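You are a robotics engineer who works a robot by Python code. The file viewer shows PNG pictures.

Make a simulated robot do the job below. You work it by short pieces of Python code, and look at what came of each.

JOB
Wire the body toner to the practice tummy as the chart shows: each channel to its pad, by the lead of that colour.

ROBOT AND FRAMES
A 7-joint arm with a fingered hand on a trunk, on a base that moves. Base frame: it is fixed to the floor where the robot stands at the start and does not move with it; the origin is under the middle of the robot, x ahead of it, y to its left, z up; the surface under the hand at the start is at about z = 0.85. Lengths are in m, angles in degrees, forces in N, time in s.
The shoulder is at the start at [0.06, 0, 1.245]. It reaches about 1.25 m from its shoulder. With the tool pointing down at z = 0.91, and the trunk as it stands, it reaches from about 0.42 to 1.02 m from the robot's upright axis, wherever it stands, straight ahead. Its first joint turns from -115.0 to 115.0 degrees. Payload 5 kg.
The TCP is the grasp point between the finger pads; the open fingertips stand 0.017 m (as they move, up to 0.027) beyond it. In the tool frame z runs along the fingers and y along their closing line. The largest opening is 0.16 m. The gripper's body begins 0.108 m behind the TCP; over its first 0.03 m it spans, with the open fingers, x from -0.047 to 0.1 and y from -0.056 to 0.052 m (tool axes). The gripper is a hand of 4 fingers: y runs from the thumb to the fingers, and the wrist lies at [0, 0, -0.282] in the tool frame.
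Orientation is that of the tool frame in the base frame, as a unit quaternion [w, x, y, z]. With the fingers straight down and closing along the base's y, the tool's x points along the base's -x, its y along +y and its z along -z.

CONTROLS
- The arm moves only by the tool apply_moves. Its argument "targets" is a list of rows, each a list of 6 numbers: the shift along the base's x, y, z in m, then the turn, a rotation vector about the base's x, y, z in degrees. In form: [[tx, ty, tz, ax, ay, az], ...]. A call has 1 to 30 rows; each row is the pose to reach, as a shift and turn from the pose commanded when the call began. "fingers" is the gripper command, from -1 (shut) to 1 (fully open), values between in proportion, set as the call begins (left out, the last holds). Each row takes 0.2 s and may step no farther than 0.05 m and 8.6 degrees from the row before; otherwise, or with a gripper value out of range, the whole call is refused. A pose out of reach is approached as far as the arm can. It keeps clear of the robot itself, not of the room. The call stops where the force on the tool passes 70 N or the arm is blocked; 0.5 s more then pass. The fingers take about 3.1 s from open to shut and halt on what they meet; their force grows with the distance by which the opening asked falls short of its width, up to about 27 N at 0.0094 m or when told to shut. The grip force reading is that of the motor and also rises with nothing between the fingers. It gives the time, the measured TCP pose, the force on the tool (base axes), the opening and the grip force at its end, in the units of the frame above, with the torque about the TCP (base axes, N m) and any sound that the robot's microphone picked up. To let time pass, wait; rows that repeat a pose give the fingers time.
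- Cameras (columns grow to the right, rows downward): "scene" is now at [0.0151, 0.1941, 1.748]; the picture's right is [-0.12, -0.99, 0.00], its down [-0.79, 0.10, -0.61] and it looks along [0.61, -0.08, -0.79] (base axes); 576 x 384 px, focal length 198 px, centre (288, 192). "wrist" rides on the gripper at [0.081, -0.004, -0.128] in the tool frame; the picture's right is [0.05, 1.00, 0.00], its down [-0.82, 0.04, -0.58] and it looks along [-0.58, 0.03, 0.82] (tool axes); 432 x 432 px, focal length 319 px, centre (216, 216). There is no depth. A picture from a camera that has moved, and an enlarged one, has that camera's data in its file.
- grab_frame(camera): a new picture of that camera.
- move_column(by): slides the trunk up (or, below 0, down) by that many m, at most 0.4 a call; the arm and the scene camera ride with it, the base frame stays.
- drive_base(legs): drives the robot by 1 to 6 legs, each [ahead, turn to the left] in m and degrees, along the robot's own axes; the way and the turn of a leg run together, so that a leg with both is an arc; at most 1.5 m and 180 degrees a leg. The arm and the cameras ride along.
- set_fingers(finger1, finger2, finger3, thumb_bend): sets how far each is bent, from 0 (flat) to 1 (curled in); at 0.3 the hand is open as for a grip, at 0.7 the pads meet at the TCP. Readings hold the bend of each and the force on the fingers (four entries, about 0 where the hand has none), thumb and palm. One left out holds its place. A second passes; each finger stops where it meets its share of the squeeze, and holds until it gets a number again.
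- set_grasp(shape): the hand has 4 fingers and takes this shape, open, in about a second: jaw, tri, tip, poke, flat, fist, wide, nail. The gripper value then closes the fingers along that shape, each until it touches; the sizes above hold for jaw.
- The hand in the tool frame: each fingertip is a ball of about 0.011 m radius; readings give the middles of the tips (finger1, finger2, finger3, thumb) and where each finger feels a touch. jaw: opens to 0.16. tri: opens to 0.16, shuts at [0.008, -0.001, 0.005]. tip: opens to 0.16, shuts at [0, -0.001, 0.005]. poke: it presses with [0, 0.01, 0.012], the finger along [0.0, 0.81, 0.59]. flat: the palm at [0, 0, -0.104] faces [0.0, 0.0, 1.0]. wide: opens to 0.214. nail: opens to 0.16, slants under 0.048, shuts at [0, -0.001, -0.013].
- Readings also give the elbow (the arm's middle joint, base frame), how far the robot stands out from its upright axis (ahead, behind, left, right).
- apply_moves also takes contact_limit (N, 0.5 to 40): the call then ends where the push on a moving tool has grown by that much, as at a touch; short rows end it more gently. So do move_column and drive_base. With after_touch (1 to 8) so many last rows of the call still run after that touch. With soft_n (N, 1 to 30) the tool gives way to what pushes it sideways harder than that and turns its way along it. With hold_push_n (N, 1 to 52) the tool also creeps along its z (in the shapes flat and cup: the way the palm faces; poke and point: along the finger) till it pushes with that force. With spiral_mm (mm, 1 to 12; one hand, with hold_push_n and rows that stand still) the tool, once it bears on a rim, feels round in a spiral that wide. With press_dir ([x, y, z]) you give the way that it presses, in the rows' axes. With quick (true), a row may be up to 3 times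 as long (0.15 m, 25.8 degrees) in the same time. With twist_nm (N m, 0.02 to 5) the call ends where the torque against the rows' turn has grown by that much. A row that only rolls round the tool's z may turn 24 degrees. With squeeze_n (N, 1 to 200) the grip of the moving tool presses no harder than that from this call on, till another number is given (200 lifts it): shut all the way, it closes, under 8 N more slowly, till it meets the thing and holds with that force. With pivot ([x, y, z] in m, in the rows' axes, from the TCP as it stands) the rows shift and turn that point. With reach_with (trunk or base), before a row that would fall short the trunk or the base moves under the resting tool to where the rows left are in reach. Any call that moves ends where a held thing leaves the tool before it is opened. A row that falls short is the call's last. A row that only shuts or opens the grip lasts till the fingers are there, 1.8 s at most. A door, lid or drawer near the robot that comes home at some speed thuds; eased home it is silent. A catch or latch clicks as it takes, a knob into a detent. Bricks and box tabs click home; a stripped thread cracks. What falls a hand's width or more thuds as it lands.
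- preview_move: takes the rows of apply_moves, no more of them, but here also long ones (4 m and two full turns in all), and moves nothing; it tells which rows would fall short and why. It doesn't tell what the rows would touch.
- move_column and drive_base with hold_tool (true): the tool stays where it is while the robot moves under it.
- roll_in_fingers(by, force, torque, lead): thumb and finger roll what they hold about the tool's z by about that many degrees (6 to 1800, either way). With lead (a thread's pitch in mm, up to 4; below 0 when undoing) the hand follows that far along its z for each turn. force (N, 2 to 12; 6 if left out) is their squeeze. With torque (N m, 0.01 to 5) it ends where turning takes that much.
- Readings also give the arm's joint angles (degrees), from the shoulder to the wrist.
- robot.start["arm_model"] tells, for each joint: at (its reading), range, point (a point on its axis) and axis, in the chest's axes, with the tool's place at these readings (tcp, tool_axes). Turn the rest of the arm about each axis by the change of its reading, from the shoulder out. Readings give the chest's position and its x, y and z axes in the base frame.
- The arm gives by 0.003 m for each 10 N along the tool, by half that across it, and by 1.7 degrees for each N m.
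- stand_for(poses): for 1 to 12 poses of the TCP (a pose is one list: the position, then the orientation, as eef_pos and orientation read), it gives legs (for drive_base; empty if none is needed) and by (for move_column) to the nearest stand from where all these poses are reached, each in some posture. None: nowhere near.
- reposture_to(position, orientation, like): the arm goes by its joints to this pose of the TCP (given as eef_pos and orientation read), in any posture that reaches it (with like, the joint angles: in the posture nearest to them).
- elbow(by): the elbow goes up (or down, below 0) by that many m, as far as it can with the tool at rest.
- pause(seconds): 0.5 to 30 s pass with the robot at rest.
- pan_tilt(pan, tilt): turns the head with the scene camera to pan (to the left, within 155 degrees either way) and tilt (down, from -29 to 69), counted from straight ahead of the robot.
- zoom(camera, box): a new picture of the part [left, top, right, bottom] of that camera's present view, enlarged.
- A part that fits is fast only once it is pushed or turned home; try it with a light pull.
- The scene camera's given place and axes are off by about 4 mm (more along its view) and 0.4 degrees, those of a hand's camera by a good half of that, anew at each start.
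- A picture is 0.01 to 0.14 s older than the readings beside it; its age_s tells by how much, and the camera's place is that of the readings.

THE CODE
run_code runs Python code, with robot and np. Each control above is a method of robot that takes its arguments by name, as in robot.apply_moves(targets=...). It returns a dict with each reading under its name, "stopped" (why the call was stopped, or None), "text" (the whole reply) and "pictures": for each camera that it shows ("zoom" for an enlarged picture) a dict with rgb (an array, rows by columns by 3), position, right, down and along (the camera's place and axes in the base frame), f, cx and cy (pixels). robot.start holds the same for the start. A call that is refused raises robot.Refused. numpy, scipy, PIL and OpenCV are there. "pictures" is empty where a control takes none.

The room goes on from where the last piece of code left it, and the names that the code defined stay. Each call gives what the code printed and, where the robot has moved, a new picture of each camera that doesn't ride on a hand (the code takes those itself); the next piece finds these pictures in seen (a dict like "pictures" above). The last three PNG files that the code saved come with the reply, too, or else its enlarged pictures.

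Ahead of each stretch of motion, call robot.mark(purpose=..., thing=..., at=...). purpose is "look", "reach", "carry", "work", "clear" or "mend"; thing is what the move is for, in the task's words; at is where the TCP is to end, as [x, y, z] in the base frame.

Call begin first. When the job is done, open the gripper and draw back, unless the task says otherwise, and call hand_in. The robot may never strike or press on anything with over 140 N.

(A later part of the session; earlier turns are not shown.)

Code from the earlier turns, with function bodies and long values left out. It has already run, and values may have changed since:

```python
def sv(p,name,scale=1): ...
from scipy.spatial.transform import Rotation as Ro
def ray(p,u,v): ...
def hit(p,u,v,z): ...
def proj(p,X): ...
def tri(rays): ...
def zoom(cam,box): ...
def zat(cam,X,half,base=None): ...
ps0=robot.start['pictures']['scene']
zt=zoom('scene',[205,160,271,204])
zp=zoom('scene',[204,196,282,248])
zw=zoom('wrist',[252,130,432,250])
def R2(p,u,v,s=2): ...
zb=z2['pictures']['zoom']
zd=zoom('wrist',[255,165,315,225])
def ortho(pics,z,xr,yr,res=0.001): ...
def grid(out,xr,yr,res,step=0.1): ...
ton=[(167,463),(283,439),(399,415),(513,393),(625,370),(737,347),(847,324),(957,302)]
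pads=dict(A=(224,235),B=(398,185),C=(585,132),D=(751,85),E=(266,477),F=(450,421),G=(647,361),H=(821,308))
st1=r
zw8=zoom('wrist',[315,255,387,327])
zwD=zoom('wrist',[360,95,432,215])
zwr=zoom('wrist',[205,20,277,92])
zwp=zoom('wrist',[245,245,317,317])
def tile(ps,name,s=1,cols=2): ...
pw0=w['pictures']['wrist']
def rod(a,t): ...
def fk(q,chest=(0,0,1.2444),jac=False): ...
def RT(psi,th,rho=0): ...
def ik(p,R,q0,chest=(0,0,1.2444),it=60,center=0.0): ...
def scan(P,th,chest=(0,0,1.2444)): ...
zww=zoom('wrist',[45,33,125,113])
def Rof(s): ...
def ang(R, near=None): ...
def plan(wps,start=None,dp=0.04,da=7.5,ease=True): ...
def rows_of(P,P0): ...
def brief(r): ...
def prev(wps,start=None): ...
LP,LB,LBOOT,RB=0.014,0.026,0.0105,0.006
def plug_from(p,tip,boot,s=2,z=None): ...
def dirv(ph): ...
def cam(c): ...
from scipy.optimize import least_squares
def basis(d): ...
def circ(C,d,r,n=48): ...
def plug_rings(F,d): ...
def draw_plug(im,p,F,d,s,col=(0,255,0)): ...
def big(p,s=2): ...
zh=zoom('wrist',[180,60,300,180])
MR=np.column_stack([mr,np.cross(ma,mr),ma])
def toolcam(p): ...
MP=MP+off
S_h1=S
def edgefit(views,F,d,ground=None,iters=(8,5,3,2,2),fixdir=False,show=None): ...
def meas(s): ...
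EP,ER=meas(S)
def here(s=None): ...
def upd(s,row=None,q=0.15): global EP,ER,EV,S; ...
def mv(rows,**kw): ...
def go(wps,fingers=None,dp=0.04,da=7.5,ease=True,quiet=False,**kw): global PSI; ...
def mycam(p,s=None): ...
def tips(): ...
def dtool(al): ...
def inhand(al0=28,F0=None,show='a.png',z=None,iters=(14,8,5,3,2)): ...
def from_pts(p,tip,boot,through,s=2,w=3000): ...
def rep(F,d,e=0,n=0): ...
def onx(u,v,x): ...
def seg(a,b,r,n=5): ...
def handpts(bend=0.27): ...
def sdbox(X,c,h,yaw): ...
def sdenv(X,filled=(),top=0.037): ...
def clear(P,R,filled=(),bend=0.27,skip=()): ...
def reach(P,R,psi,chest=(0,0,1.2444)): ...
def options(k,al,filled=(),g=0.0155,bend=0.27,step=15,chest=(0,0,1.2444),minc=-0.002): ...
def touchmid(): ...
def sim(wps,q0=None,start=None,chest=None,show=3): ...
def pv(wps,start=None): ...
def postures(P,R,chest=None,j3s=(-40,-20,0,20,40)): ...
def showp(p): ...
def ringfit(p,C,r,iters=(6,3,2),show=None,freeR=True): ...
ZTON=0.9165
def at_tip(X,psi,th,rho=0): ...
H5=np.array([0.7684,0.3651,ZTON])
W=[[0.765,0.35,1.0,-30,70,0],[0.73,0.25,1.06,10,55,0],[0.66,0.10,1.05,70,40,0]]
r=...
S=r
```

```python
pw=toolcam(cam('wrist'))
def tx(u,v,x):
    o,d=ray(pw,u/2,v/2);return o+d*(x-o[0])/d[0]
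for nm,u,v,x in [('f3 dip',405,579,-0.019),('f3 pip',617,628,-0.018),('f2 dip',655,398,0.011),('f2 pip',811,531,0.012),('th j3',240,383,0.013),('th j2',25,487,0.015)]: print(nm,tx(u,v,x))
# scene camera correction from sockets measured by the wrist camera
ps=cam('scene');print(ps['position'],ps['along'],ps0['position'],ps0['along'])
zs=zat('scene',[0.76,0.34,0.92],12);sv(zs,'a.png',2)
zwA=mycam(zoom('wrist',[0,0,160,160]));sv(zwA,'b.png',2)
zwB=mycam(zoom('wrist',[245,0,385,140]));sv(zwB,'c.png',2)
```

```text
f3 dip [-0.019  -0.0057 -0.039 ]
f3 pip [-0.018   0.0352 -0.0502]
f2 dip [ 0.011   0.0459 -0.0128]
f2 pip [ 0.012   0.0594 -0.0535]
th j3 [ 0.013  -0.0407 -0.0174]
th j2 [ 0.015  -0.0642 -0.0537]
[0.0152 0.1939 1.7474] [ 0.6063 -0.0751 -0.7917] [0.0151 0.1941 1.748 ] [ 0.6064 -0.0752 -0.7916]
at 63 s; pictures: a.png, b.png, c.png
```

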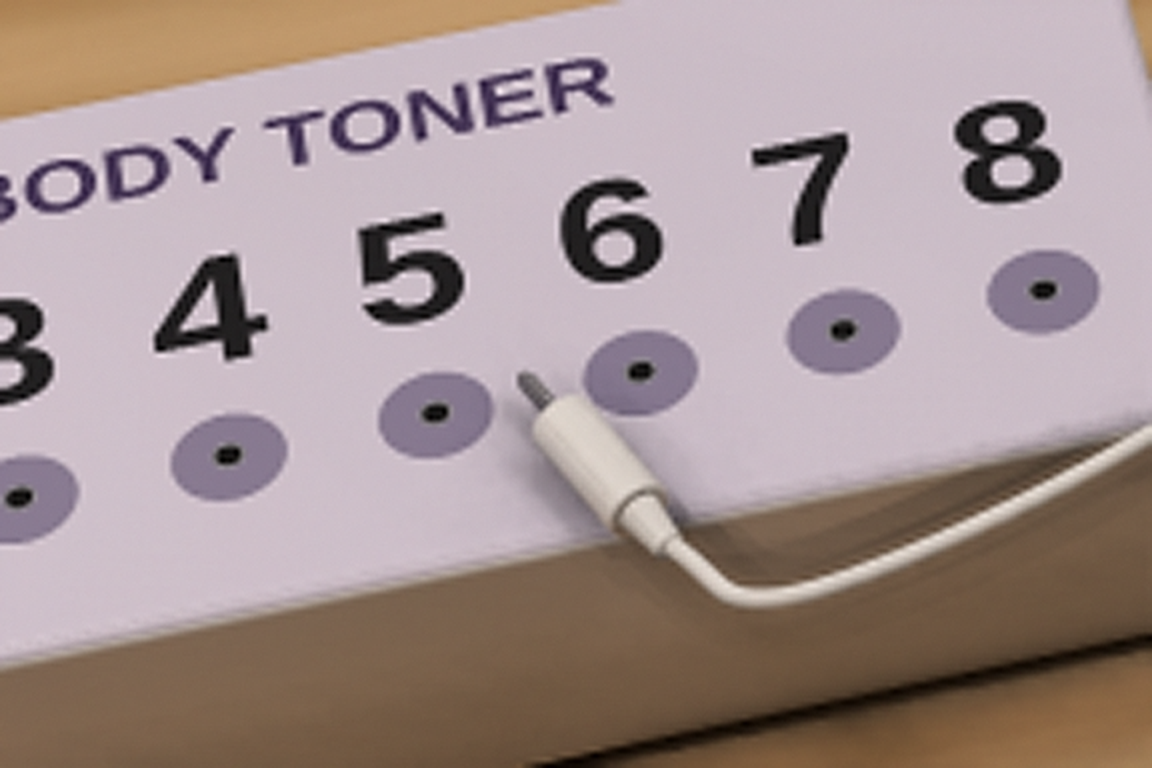

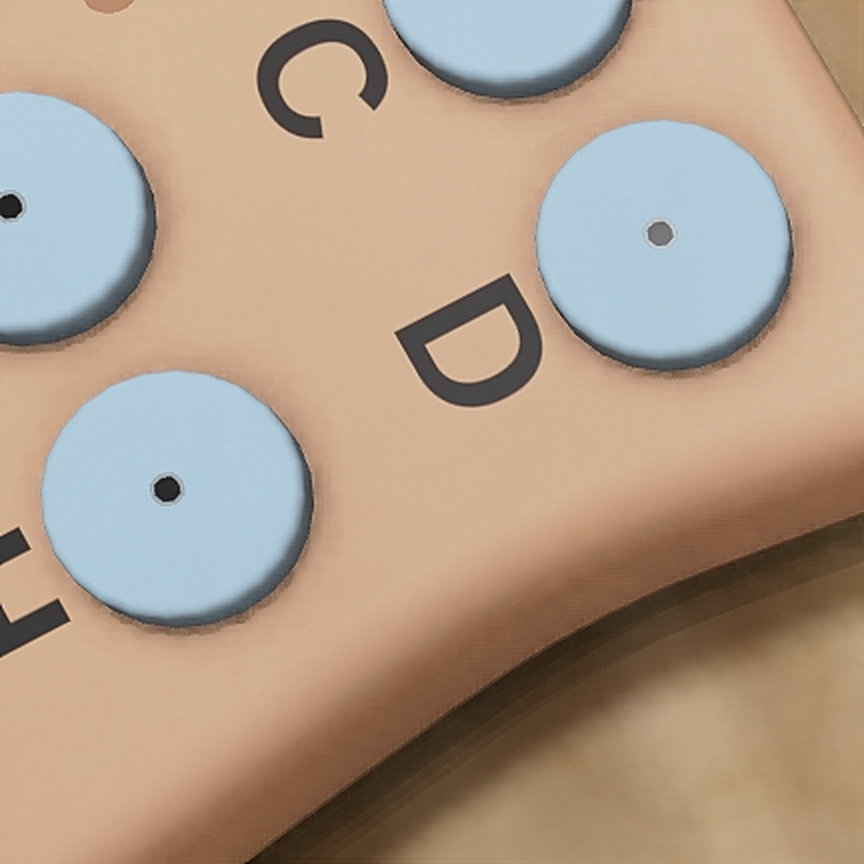

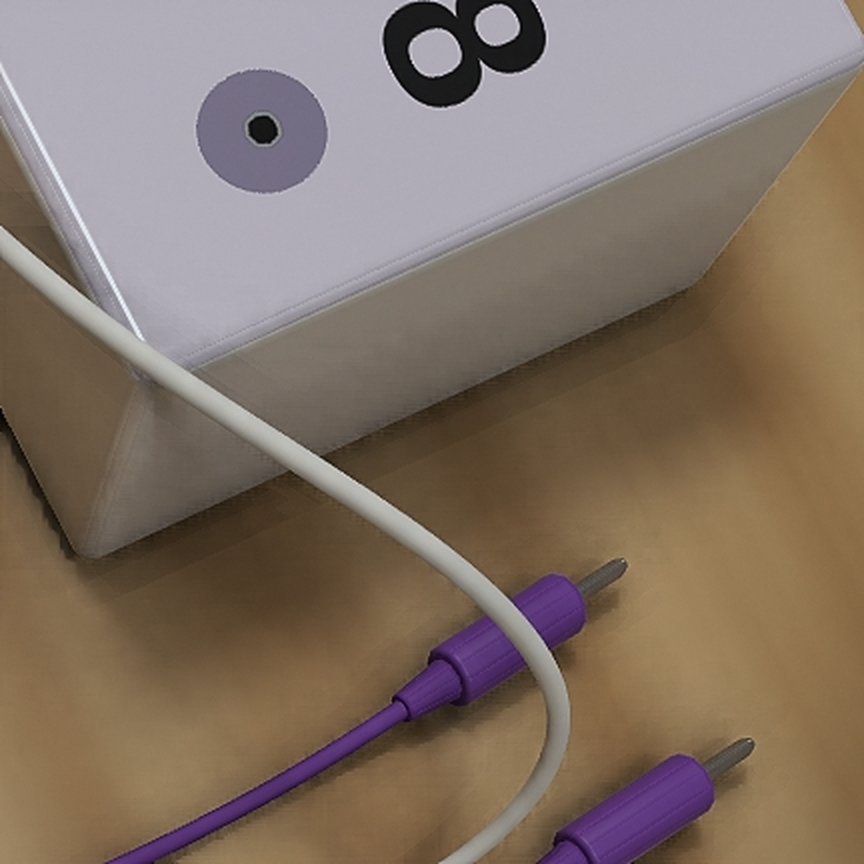

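```python
w0=lambda p:mycam(p,robot.start); w1=lambda p:mycam(p,st1)
tD=tri([R2(w0(pw0),831,156),R2(w1(zwD),1559-864,717),R2(zwA,660,234)]);tH=tri([R2(w1(zwD),1678-864,160),R2(zwA,167,489)]);t8=tri([R2(w0(zw),493,440),R2(w1(zw8),409,411),R2(zwB,263,129)])
print(tD,tH,t8,ringfit(zwB,hit(zwB,263/2,129/2,ZTON),0.01))
ZPAD=round(float((tD[0][2]+tH[0][2])/2),4)
corr=[(zt,ton[3],np.array([0.7635,0.4005,ZTON])),(zt,ton[4],H5),(zt,ton[7],hit(zwB,263/2,129/2,ZTON)),
 (zp,pads['D'],hit(zwA,660/2,234/2,ZPAD)),(zp,pads['H'],hit(zwA,167/2,489/2,ZPAD)),(zp,pads['G'],hit(zwA,10/2,206/2,ZPAD))]
zwr1=w1(zwr);zww1=w1(zww)
for sp,wp,pic in [((292,487),(770,606),zwr1),((333,540),(621,156),zwr1),((629,475),(480,93),zww1),((686,446),(122,233),zww1)]:
    corr.append((zb,(sp[0]*2/1.5,sp[1]*2/1.5),hit(pic,wp[0]/2,wp[1]/2,0.856)))
corr.append((zb,(87*2/1.5,62*2/1.5),hit(zwB,626/2,564/2,0.856)));corr.append((zb,(140*2/1.5,45*2/1.5),hit(zwB,753/2,743/2,0.856)))
def scam(p,x=None):
    x=SX if x is None else x;q=dict(p);Rr=Ro.from_rotvec(x[3:6]).as_matrix()
    q['position']=np.array(p['position'])+x[:3]
    for k in ('right','down','along'): q[k]=Rr@np.array(p[k])
    return q
def res(x):
    r=[(hit(scam(p,x),uv[0]/2,uv[1]/2,X[2])-X)[:2]/0.001 for p,uv,X in corr]
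    return np.r_[np.concatenate(r),x[:3]/0.006,x[3:]/0.007]
s=least_squares(res,np.zeros(6),x_scale=0.005);SX=s.x;print(SX,np.round(s.fun[:-6].reshape(-1,2),1).T)
SOCK={str(i+1):hit(scam(zt),u/2,v/2,ZTON) for i,(u,v) in enumerate(ton)}
SOCK.update({k:hit(scam(zp),u/2,v/2,ZPAD) for k,(u,v) in pads.items()});print(SOCK)
zs_=scam(zs)
print(plug_from(zs_,(520,373),(667,543),z=ZTON+0.006))
print([hit(scam(zt),u/2,v/2,ZTON)[:2].round(4) for u,v in [(68,272),(988,97),(1062,362),(84,570)]])
print([hit(scam(zp),u/2,v/2,0.89)[:2].round(4) for u,v in [(90,195),(865,0),(1030,440),(140,700)]])
```

```text
(array([0.6312, 0.2902, 0.8978]), [0.0007077489408695801, 0.00023357087811884646, 0.0004906808197992023]) (array([0.5354, 0.2691, 0.8983]), [0.00013645540203630844, 0.0001364554020362393]) (array([0.7868, 0.2552, 0.9152]), [0.0009340328702738121, 0.00018385700471854568, 0.000786740517597514]) (array([0.7868, 0.2544, 0.9165]), np.float64(0.010040753053988402), 0.0254982214357738, 90)
[-0.0092 -0.001   0.0115  0.0017 -0.0056 -0.0064] [[ 1.4  1.6 -1.4 -0.8 -0.5 -0.8  0.4 -0.7  1.   1.  -0.6 -0.3]
 [-1.3 -1.5  1.4  0.7  0.6  0.5 -0.7 -0.3  0.2  0.4 -0.5  0.5]]
{'1': array([0.7497, 0.5066, 0.9165]), '2': array([0.7549, 0.471 , 0.9165]), '3': array([0.7603, 0.435 , 0.9165]), '4': array([0.7649, 0.3992, 0.9165]), '5': array([0.77  , 0.3636, 0.9165]), '6': array([0.7753, 0.3277, 0.9165]), '7': array([0.7806, 0.2921, 0.9165]), '8': array([0.7856, 0.2561, 0.9165]), 'A': array([0.591 , 0.4738, 0.898 ]), 'B': array([0.604, 0.415, 0.898]), 'C': array([0.6181, 0.3501, 0.898 ]), 'D': array([0.6309, 0.2911, 0.898 ]), 'E': array([0.4944, 0.4525, 0.898 ]), 'F': array([0.5074, 0.3936, 0.898 ]), 'G': array([0.5217, 0.3288, 0.898 ]), 'H': array([0.5347, 0.27  , 0.898 ])}
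(array([0.7603, 0.3405, 0.9225]), np.float64(30.761621601694674), np.float64(0.04960373971747693))
[array([0.8376, 0.547 ]), array([0.8797, 0.2414]), array([0.7549, 0.2235]), array([0.7093, 0.5279])]
[array([0.6195, 0.5247]), array([0.6698, 0.249 ]), array([0.4796, 0.2039]), array([0.425 , 0.4884])]
at 63 s; pictures: none, as the robot has not moved
```

```python
PIN=np.array([0,-0.0015,0.005])
f_,ph,_=plug_from(zs_,(520,373),(667,543),z=ZTON+0.006); g=f_-dirv(ph)*0.017
robot.mark(purpose='mend',thing='white lead, first plug',at=[float(g[0]),float(g[1]),0.932])
W=[[0.715,0.26,1.04,42,52,0],[g[0]-0.003,g[1]-0.002,0.99,ph,60,-2],[g[0],g[1],0.958,ph,60,-2]]
q=sim(W)
if pv(W):
    go(W)
    z=mycam(zoom('wrist',[126,126,306,306]));sv(z,'a.png',2); sv(cam('wrist'),'b.png',2)
```

```text
1 [ 0.67  0.14  1.04 63.54 42.27  0.12] [ 53  51  62 124 -17  11  34] 0.0000 elbow [ 0.33 -0.29  1.54]
4 [ 0.71  0.24  1.04 45.24 50.23  0.03] [ 33  46  51 128  -5 -18  46] 0.0000 elbow [ 0.4  -0.18  1.57]
7 [ 0.74  0.33  0.99 30.85 59.93 -1.98] [ 16  56  45 125   6 -47  49] 0.0000 elbow [ 0.48 -0.09  1.5 ]
8 [ 0.75  0.33  0.96 30.76 60.   -2.  ] [ 15  60  44 123   4 -49  48] 0.0000 elbow [ 0.5  -0.08  1.47]
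[ 0.746  0.332  0.958 30.762 60.    -2.   ] 8 rows: every row is in reach
t=65.6 pinch [0.7449 0.3328 0.9574] ang [30.7 60.1 -2.1] F [-0.9, 0.8, 0.3] open 0.1445 grip 0.0 q [ 15  61  44 123   4 -49  47] stopped: None
at 66 s; pictures: scene, a.png, b.png
```

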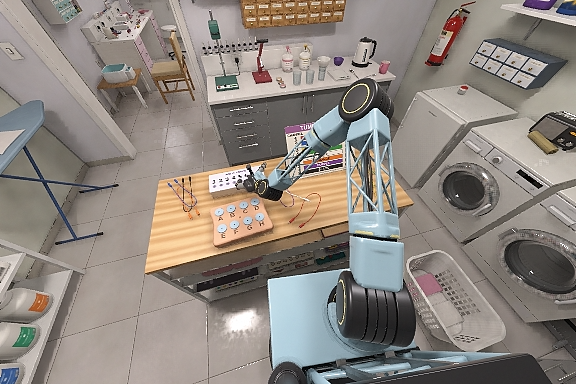

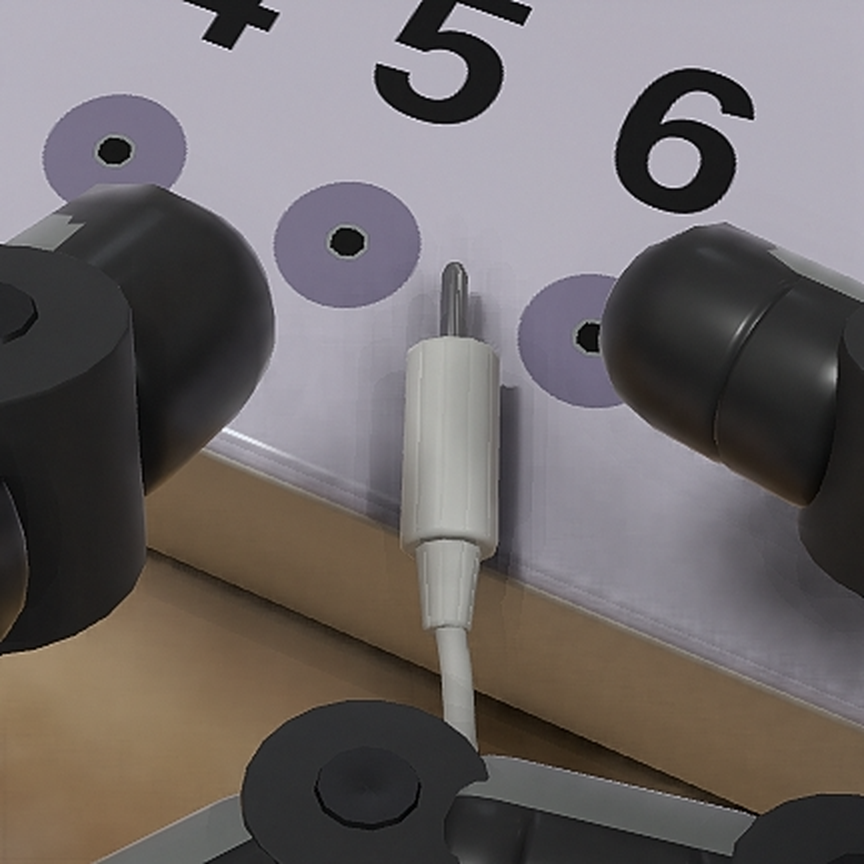

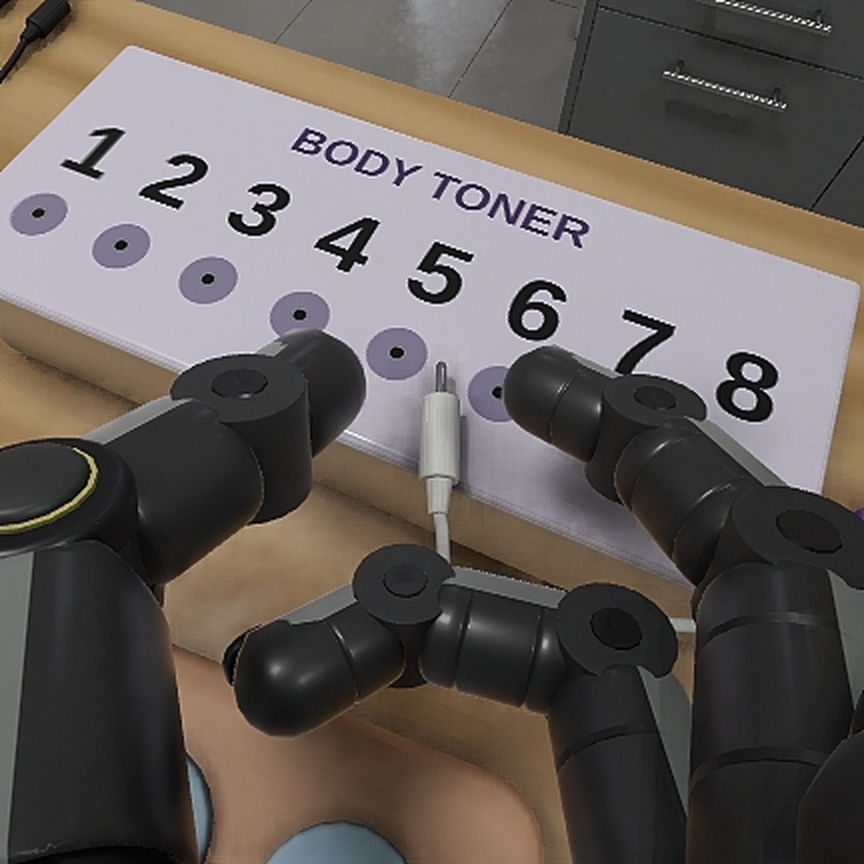

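```python
def lying(z,tip,boot,zs,show='a.png'):
    f_,ph,L=plug_from(z,tip,boot,z=zs+RB)
    F,d,e,n=edgefit([z],f_,dirv(ph),iters=(5,3,2,2),show=show)
    print('picked',f_,'%.1f L %.4f'%(ph,L),'fit',F,d,'%.2f'%e)
    o=z['position'];F2=o+(F-o)*(zs+RB-o[2])/(F[2]-o[2]);ph2=np.degrees(np.arctan2(d[1],d[0]))%360
    return f_,ph,F2,ph2
f_,ph,F2,ph2=lying(z,(455,263),(449,625),ZTON)
print(ringfit(z,hit(z,347/2,241/2,ZTON),0.01))
g=f_-dirv(ph)*0.017
go([[g[0],g[1],0.937,ph,62,-2]],dp=0.008,quiet=True)
go([[g[0],g[1],0.922,ph,62,-2]],dp=0.002,ease=False,contact_limit=2.5)
print(S['finger forces'],tips())
BA=[156,126,276,246]; sv(zoom('wrist',BA),'b.png',2)
```

```text
picked [0.7595 0.3382 0.9225] 31.0 L 0.0492 fit [0.7616 0.3395 0.9175] [0.8536 0.5119 0.0969] 0.24
(array([0.7689, 0.3609, 0.9165]), np.float64(0.009998309681915457), 0.22148807482170718, 90)
t=69.4 pinch [0.7449 0.3289 0.9247] ang [31.2 61.7 -1.8] F [-0.1, -0.1, 0.8] open 0.1445 grip 0.5 q [ 15  66  43 122  -1 -52  47] stopped: stopped in row 8: the force on the tool changed by as much as was asked; the commanded pose now lies on the row's line, as far along as the tool got
   > touch: [-, [-0.0061, 0.0247, 0.0193], -, -]
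   > stopped in row 8: the force on the tool changed by as much as was asked; the commanded pose now lies on the row's line, as far along as the tool got
[0.0, 1.0, 0.1, 0.1, 0.0, 0.1] [[0.807  0.2171 0.9574]
 [0.76   0.3054 0.9228]
 [0.6771 0.3162 0.9261]
 [0.7301 0.3522 0.926 ]]
at 69 s; pictures: scene, a.png, b.png
```

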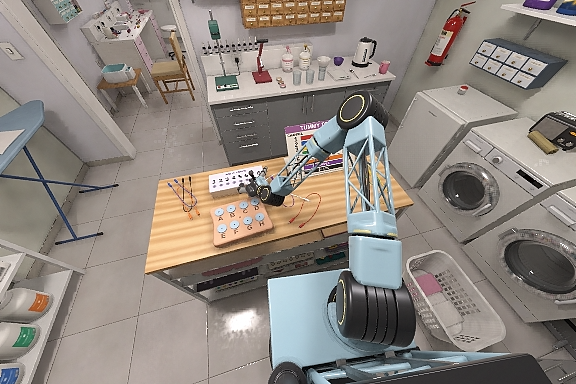

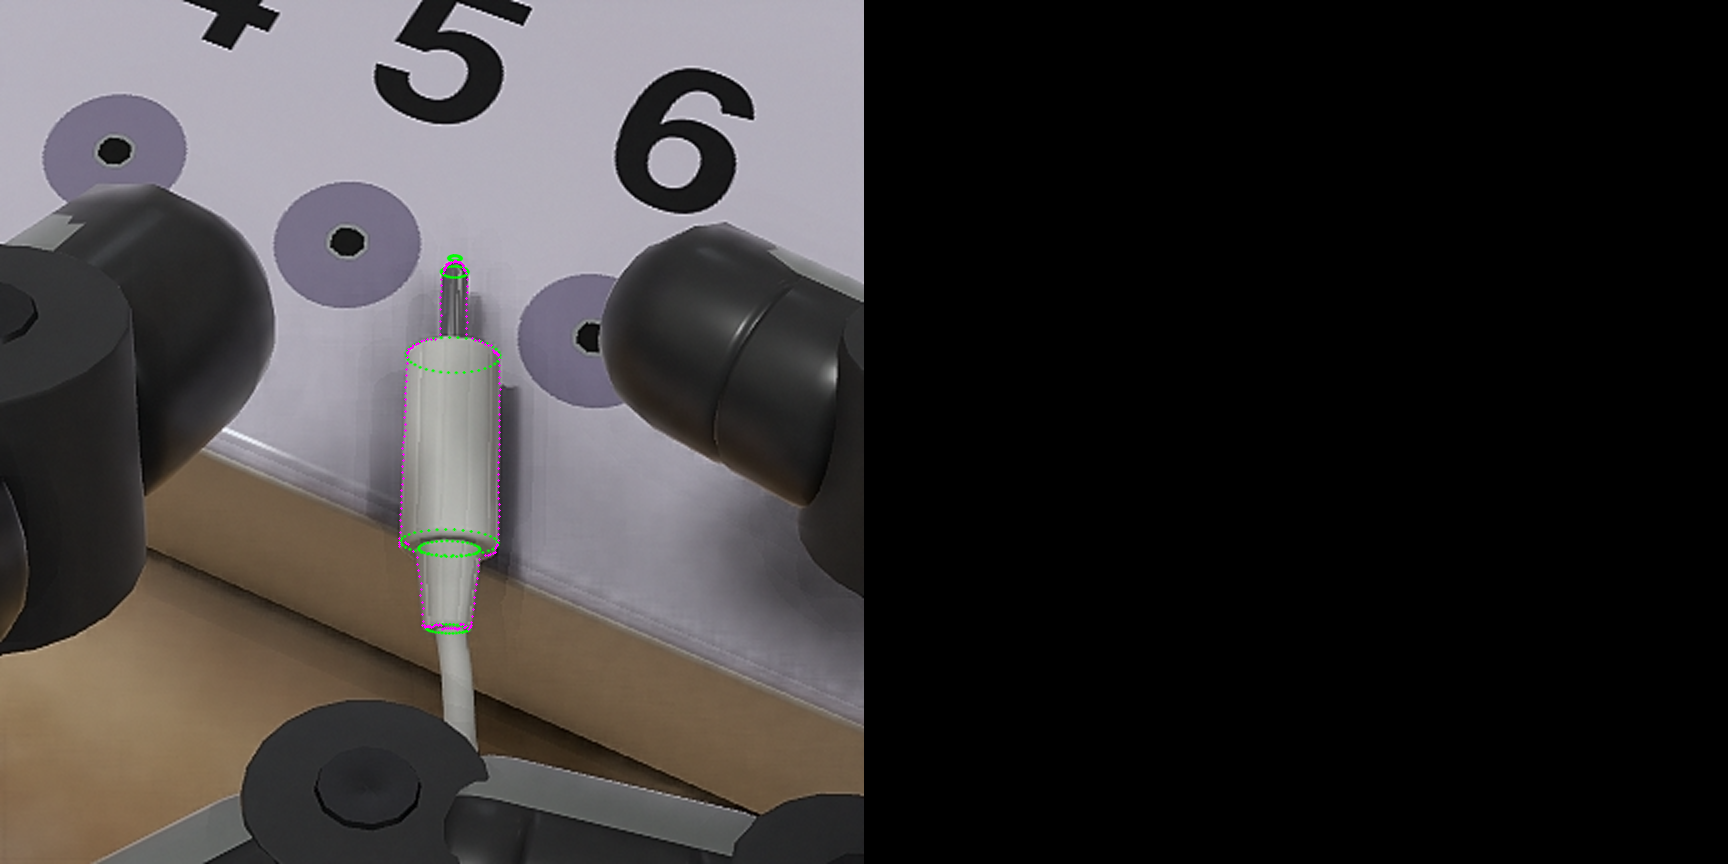

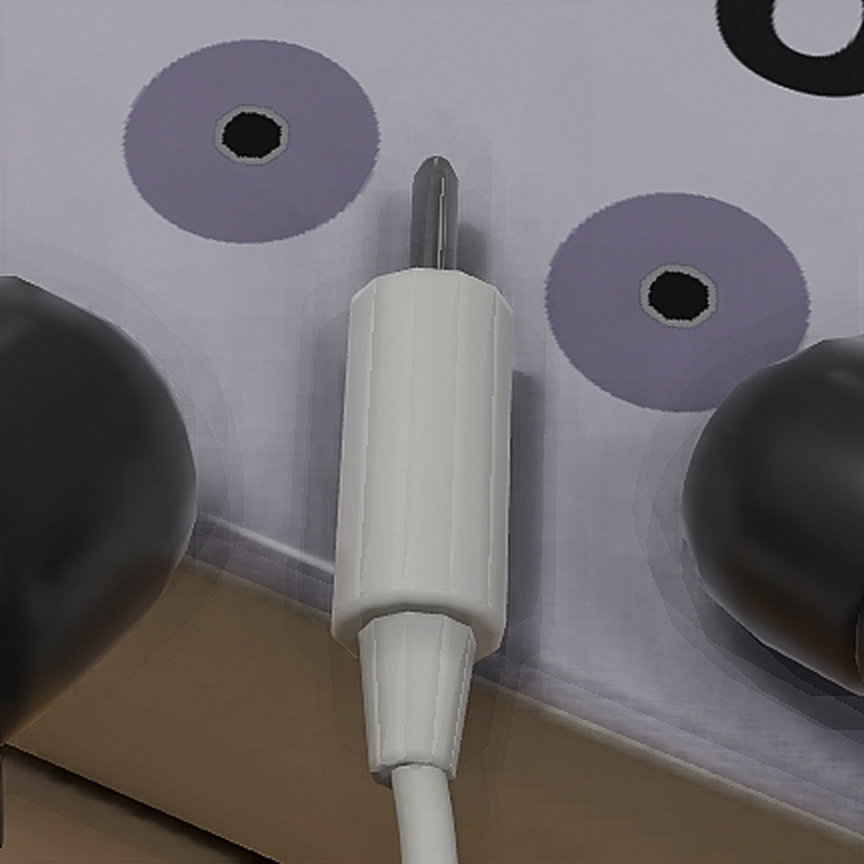

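```python
MP0,MR0=MP.copy(),MR.copy()
def pose_of(p):
    M=np.column_stack([p['right'],p['down'],p['along']]);R=M@MR0.T;return np.array(p['position'])-R@MP0,R
def nrm(p,u,v): return np.array([(u/2-p['cx'])/p['f'],(v/2-p['cy'])/p['f']])
def boxcam(b): k=432/(b[2]-b[0]);return dict(f=318.6*k,cx=(216-b[0])*k,cy=(216-b[1])*k)
Rh=RT(-35.9,74.1,-0.1);full=boxcam([0,0,432,432])
VW=[meas(robot.start),meas(st1),meas(S_h1),(np.array([0.7709,0.3631,0.9685])-Rh@[0.003,-0.0025,-0.002],Rh),pose_of(zwA),pose_of(z),(EP.copy(),ER.copy())]
b5=boxcam([126,130,306,310]);bA=boxcam(BA)
OB=[(0,'8',zw,493,440),(0,'7',zw,614,431),(0,'D',pw0,831,156),(0,'pLp',zd,596,574),(0,'pLb',zd,559,217),(0,'pRp',zd,264,634),(0,'pRb',zd,213,286),
(1,'8',zw8,409,411),(1,'D',zwD,695,717),(1,'H',zwD,814,160),(1,'pLp',zwp,562,515),(1,'pRp',zwp,289,556),(1,'pLb',zwp,530,274),(1,'pRb',zwp,243,320),(1,'w1p',zww,483,102),(1,'w1b',zww,726,607),(1,'w2p',zww,126,241),
(2,'w1p',zh,257,502),(2,'w1b',zh,280,113),(2,'w2p',zh,744,505),
(3,'5',b5,401,621),(3,'4',b5,164,805),
(4,'D',zwA,660,234),(4,'H',zwA,167,489),(4,'G',zwA,10,206),(4,'8',zwB,263,129),(4,'pLp',zwB,621,567),(4,'pRp',zwB,748,746),(4,'pLb',zwB,400,710),
(5,'4',z,114,150),(5,'5',z,347,241),(5,'6',z,592,338),(5,'1',full,38,213),(5,'2',full,121,245),(5,'3',full,208,279),
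(6,'5',bA,252,135),(6,'6',bA,678,295)]
OB=[(v,k,nrm(p,u,vv)) for v,k,p,u,vv in OB]
SOB=[(str(i+1),zt,u,v) for i,(u,v) in enumerate(ton)]+[(k,zp,u,v) for k,(u,v) in pads.items()]+[('w1p',zb,627*4/3,472*4/3),('w2p',zb,684*4/3,443*4/3),('pLp',zb,88*4/3,65*4/3),('pRp',zb,141*4/3,48*4/3)]
free=['A','B','C','D','E','F','G','H','pLp','pLb','pRp','pRb','w1p','w1b','w2p']
init={k:SOCK[k][:2] for k in 'ABCDEFGH'};init.update(pLp=(0.85,0.195),pLb=(0.80,0.18),pRp=(0.86,0.156),pRb=(0.81,0.14),w1p=(0.49,-0.092),w1b=(0.535,-0.074),w2p=(0.5,-0.13))
def unpack(x):
    mp=MP0+x[:3];mr=Ro.from_rotvec(x[3:6]).as_matrix()@MR0;sx=x[6:12];zt_,zp_=x[12:14];X={}
    for i in range(8): X[str(i+1)]=np.r_[x[14:16]+x[16:18]*i,zt_]
    for i,k in enumerate(free): X[k]=np.r_[x[18+2*i:20+2*i],zp_ if len(k)==1 else 0.856]
    return mp,mr,sx,X,x[18+2*len(free):].reshape(-1,6)
gapobs=[(np.array([0,-0.0007,0.0056]),nrm(boxcam([130,130,310,310]),418,306))]
def res(x):
    mp,mr,sx,X,dv=unpack(x);r=[]
    for v,k,n in OB:
        P,R=VW[v];R=Ro.from_rotvec(dv[v,3:]).as_matrix()@R;c=mr.T@(R.T@(X[k]-P-dv[v,:3])-mp);r+=list((c[:2]/c[2]-n)/(0.0008 if len(k)==1 else 0.002))
    for k,p,u,v in SOB: r+=list((proj(scam(p,sx),X[k])-[u/2,v/2])/p['f']/(0.0004 if len(k)==1 else 0.0008))
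    for Xt,n in gapobs:
        c=mr.T@(Xt-mp);r+=list((c[:2]/c[2]-n)*c[2]/0.0006)
    r+=list((dv/[0.0007,0.0007,0.0007,0.002,0.002,0.002]).ravel())+list(x[:3]/0.005)+list(x[3:6]/0.005)+list(sx[:3]/0.008)+list(sx[3:]/0.007)+[(x[12]-0.9105)/0.0008]
    return np.array(r)
x0=np.r_[np.zeros(12),0.911,0.894,SOCK['1'][:2],(SOCK['8']-SOCK['1'])[:2]/7,np.concatenate([init[k] for k in free]),np.zeros(6*len(VW))]
s=least_squares(res,x0,x_scale=0.002,loss='soft_l1');mp,mr,sx,X,dv=unpack(s.x)
print('cost',s.cost,len(s.fun),'mount shift in cam axes',MR0.T@s.x[:3],np.degrees(MR0.T@s.x[3:6]),'scene',sx,'z',s.x[12:14],'pitch',np.linalg.norm(s.x[16:18]));print(dv);print(np.round(s.fun[:2*len(OB)],1))
print({k:v.round(4) for k,v in X.items()})
```

```text
cost 9.890635790226371 171 mount shift in cam axes [-0.0001 -0.0005  0.005 ] [-0.0001  0.0753 -0.1003] scene [-0.0056 -0.0019  0.0051  0.0008 -0.0055 -0.0054] z [0.9114 0.894 ] pitch 0.03607473124751869
[[-0.      0.0001 -0.      0.0002  0.0001  0.0001]
 [-0.0004 -0.0002 -0.0001 -0.0006  0.0006  0.0004]
 [ 0.0002  0.0001 -0.     -0.0002  0.0002 -0.0001]
 [-0.0003  0.0003 -0.0003  0.0001  0.0001  0.0001]
 [ 0.0001 -0.0001 -0.0005 -0.0003  0.0003 -0.    ]
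 [ 0.0001 -0.0003 -0.     -0.0004 -0.0001 -0.0004]
 [ 0.0003  0.0002  0.0002  0.0001 -0.0001 -0.0001]]
[ 0.3  0.2 -0.1  0.2 -0.1 -0.1 -0.2 -0.4  0.1  0.   0.  -0.3  0.1 -0.1 -0.2  0.1 -0.1 -0.1  0.3 -0.4 -0.3 -0.  -0.3 -0.  -0.2  0.1 -0.1  0.1  0.3  0.6 -0.4
 -1.4  0.1  0.9  0.   0.3 -0.  -0.7 -0.1  0.4 -0.2  0.1  0.1  0.   0.  -0.2  0.5  0.1 -0.2  0.   0.1  0.  -0.3  0.2 -0.4  0.  -0.1 -0.   0.   0.5 -0.3  0.3
  0.6 -0.5  0.7 -0.3 -0.3  0.1 -0.4 -0.1  0.1 -0.2 -0.1  0.1]
{'1': array([0.7514, 0.5052, 0.9114]), '2': array([0.7565, 0.4694, 0.9114]), '3': array([0.7617, 0.4337, 0.9114]), '4': array([0.7668, 0.398 , 0.9114]), '5': array([0.772 , 0.3623, 0.9114]), '6': array([0.7771, 0.3266, 0.9114]), '7': array([0.7823, 0.2909, 0.9114]), '8': array([0.7874, 0.2552, 0.9114]), 'A': array([0.5923, 0.4719, 0.894 ]), 'B': array([0.6054, 0.4133, 0.894 ]), 'C': array([0.6195, 0.3486, 0.894 ]), 'D': array([0.6323, 0.2898, 0.894 ]), 'E': array([0.496 , 0.4506, 0.894 ]), 'F': array([0.509 , 0.3919, 0.894 ]), 'G': array([0.5236, 0.3273, 0.894 ]), 'H': array([0.5365, 0.2686, 0.894 ]), 'pLp': array([0.8497, 0.1923, 0.856 ]), 'pLb': array([0.8026, 0.179 , 0.856 ]), 'pRp': array([0.8606, 0.1544, 0.856 ]), 'pRb': array([0.8135, 0.1412, 0.856 ]), 'w1p': array([ 0.4903, -0.0907,  0.856 ]), 'w1b': array([ 0.5351, -0.0736,  0.856 ]), 'w2p': array([ 0.5048, -0.1285,  0.856 ])}
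at 69 s; pictures: none, as the robot has not moved
```

```python
MP,MR,SX=mp,mr,sx;ZTON,ZPAD=0.9112,0.894;RBv=0.00592
SOCK={k:np.r_[X[k][:2],ZTON if k.isdigit() else ZPAD] for k in '12345678ABCDEFGH'}
z=mycam(zoom('wrist',BA))
print(lying(z,(436,158),(414,768),ZTON,show=None))
r=robot.set_fingers(finger2=0.76,thumb_bend=0.76);S=r
for i in range(3):
    print(r['clock'],r['fingertips'][1],r['fingertips'][3],r['bend'],r['finger forces'],r.get('touch'),r['wrist_force'])
    if i<2: r=robot.pause(seconds=0.6)
S=r;sv(zoom('wrist',BA),'a.png',2)
```

```text
picked [0.7617 0.3392 0.9172] 31.0 L 0.0499 fit [0.7613 0.3388 0.9176] [0.8587 0.5104 0.0457] 0.25
(array([0.7617, 0.3392, 0.9172]), np.float64(30.99334621499998), array([0.7615, 0.339 , 0.9172]), np.float64(30.724396425987457))
70.7 [0.0003, 0.0218, 0.0055] [-0.0006, -0.0039, -0.0001] [0.0, 0.65, 1.0, 0.8] [0.0, 4.2, 0.0, 0.1, 5.3, 0.1] [None, [-0.0039, 0.0152, 0.006], None, [-0.0038, 0.0038, 0.0083]] [-0.5, 0.1, 2.7]
71.3 [0.0002, 0.0231, 0.0046] [-0.0002, -0.0028, -0.0012] [0.0, 0.64, 1.0, 0.82] [0.1, 3.9, 0.0, 0.0, 4.5, 0.0] [None, [-0.0035, 0.0162, 0.006], None, [-0.0036, 0.0051, 0.008]] [-0.3, 0.6, 2.7]
71.9 [0.0002, 0.0231, 0.0046] [-0.0002, -0.0028, -0.0012] [0.0, 0.64, 1.0, 0.82] [0.1, 4.0, 0.1, 0.0, 4.5, 0.0] [None, [-0.0039, 0.0161, 0.0059], None, [-0.0038, 0.0048, 0.0068]] [-0.2, 0.0, 2.4]
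at 72 s; pictures: scene, a.png
```

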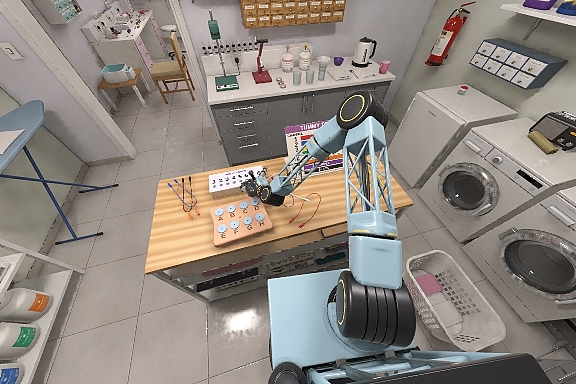

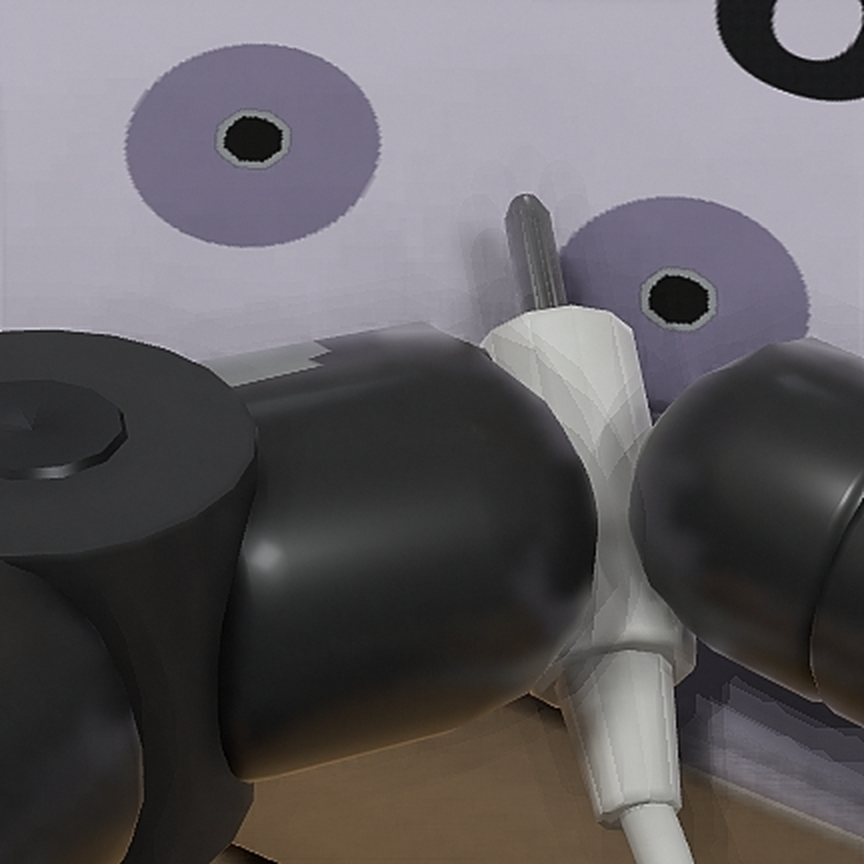

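```python
robot.mark(purpose='carry',thing='white lead, first plug to channel 5',at=[0.745,0.33,0.945])
mv([[0,0,0.003],[0,0,0.008],[0,0,0.015],[0,0,0.02]])
r=robot.pause(seconds=0.6);S=r
print(r['clock'],r['fingertips'][1],r['fingertips'][3],r['bend'],r['finger forces'],r.get('touch'),r['wrist_force'])
z=zoom('wrist',BA);sv(z,'a.png',2)
```

```text
73.8 [-0.0006, 0.0172, 0.0036] [-0.0003, -0.0033, -0.0039] [0.0, 0.67, 1.0, 0.77] [0.0, 0.0, 0.0, 0.0, 0.0, 0.1] None [-0.2, 0.1, 0.6]
at 74 s; pictures: scene, a.png
```

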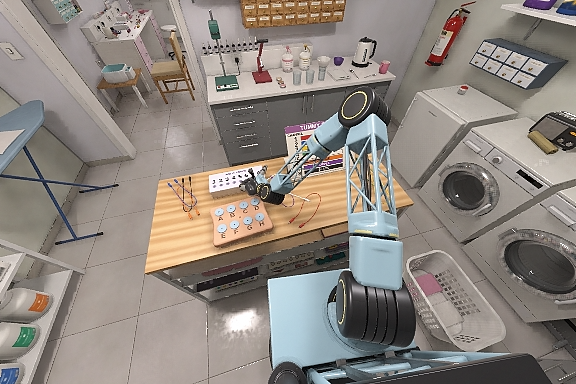

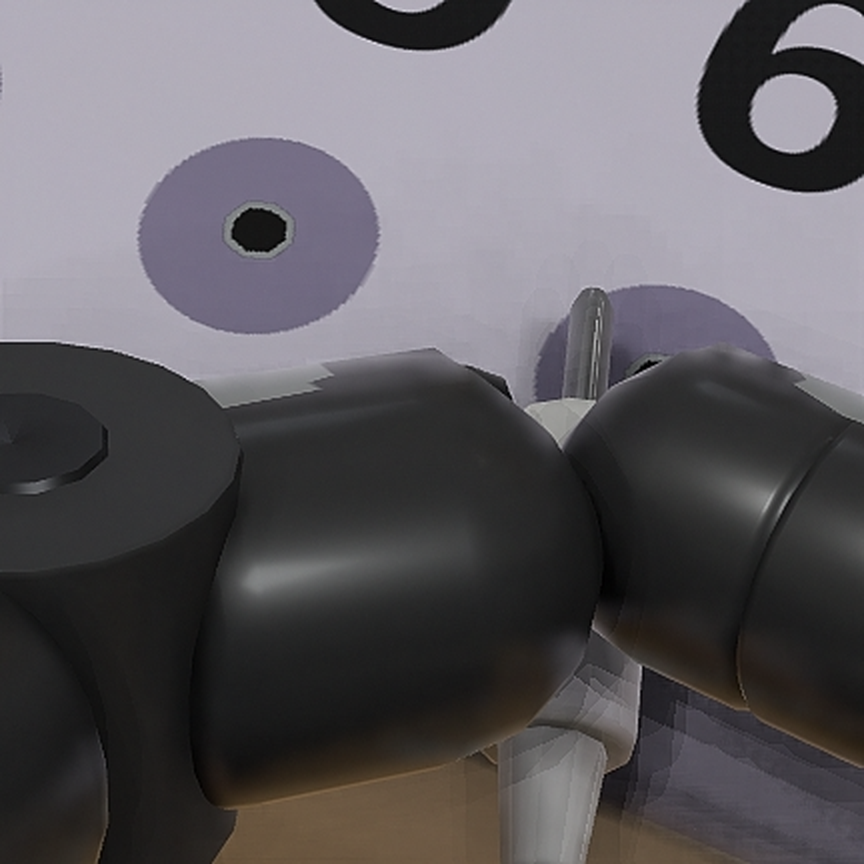

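```python
robot.mark(purpose='mend',thing='white lead, first plug',at=[0.746,0.322,0.95])
go([[0.745,0.324,1.0,28,25,0]],dp=0.025)
S=robot.set_grasp(shape='nail');print(S['clock'],S['bend'])
PIN=np.array([0,-0.0015,-0.006])
OPEN=-0.72
go([[0.746,0.324,0.99,26,0,1]],fingers=OPEN,dp=0.012,da=3)
S=robot.pause(seconds=1.0);print(S['opening'],S['bend'],S['fingertips'])
sv(cam('wrist'),'a.png',2)
```

```text
t=76.6 pinch [0.7454 0.3234 1.0001] ang [27.9 25.  -0.1] F [0.4, -0.7, 0.3] open 0.1146 grip 0.0 q [-40  39 -19 108  54  16  39] stopped: None
77.5 [0.02, 0.54, 0.03, 0.42]
t=80.7 pinch [0.7462 0.3243 0.9903] ang [26.2  0.   1.1] F [0.6, 0.2, 0.4] open 0.0225 grip 0.1 q [-49  53 -37  86  36  52  64] stopped: None
0.022 [0.01, 0.7, 0.01, 0.55] [[0.0305, 0.1243, -0.0153], [0.0002, 0.0217, -0.0126], [-0.0302, 0.1251, -0.0147], [-0.0001, -0.0242, -0.0141]]
at 82 s; pictures: scene, a.png
```

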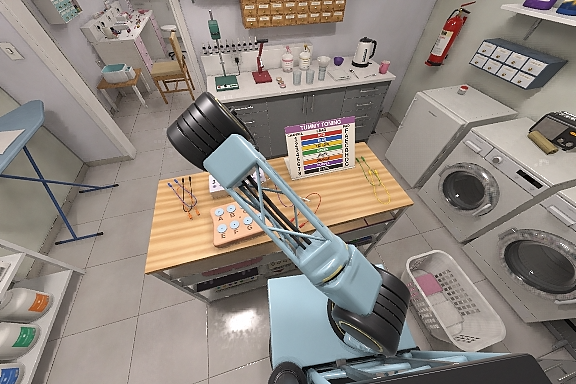

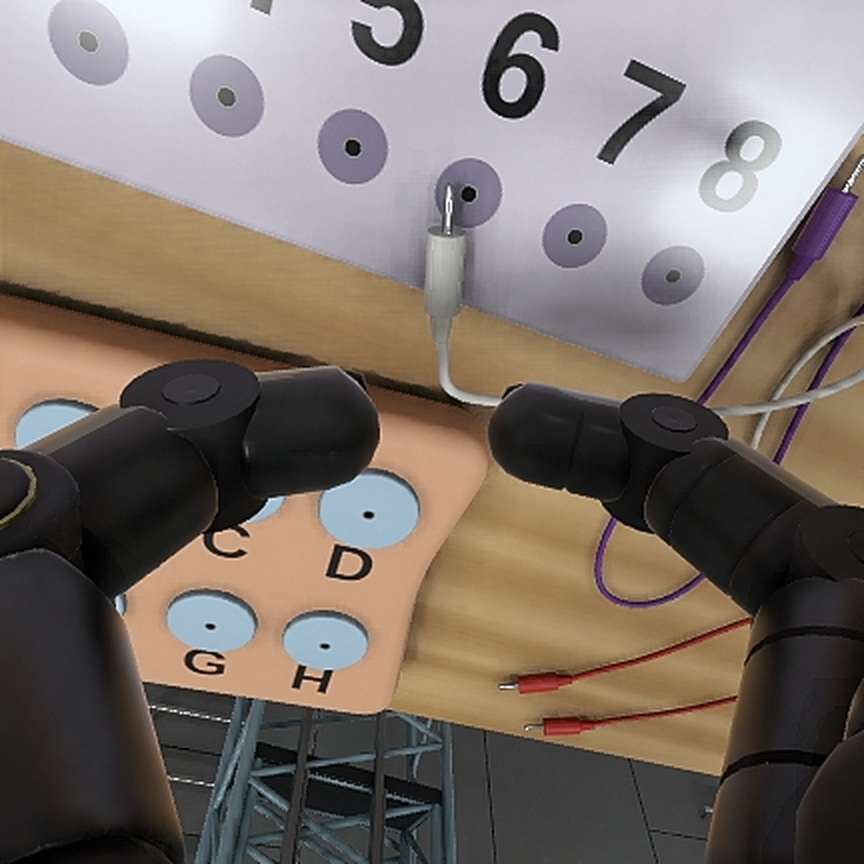

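```python
z=mycam(zoom('wrist',[172,80,272,180]))
sc=lambda u,v,b:((u/2-b[0])*864/(b[2]-b[0]),(v/2-b[1])*864/(b[3]-b[1]))
f_,ph,F2,ph2=lying(z,sc(450,184,[172,80,272,180]),sc(440,342,[172,80,272,180]),ZTON)
g=F2-dirv(ph2)*0.015
robot.mark(purpose='reach',thing='white lead, first plug',at=[float(g[0]),float(g[1]),0.912])
go([[g[0],g[1],0.926,ph2,0,1]],dp=0.015)
BN=[156,146,276,266]
z=mycam(zoom('wrist',BN));print(edgefit([z],F2,dirv(ph2),show='b.png'))
```

```text
picked [0.7638 0.3271 0.9172] 26.4 L 0.0507 fit [0.7646 0.3275 0.9174] [ 0.8955  0.4429 -0.043 ] 0.25
t=83.5 pinch [0.7512 0.3211 0.926 ] ang [26.3  0.1  1.1] F [-0.5, -0.1, -0.1] open 0.022 grip 0.1 q [-47  58 -35  86  39  48  63] stopped: None
(array([0.7651, 0.3275, 0.9171]), array([ 0.8949,  0.4456, -0.0249]), 0.2497205266501412, 257)
at 84 s; pictures: scene, a.png, b.png
```

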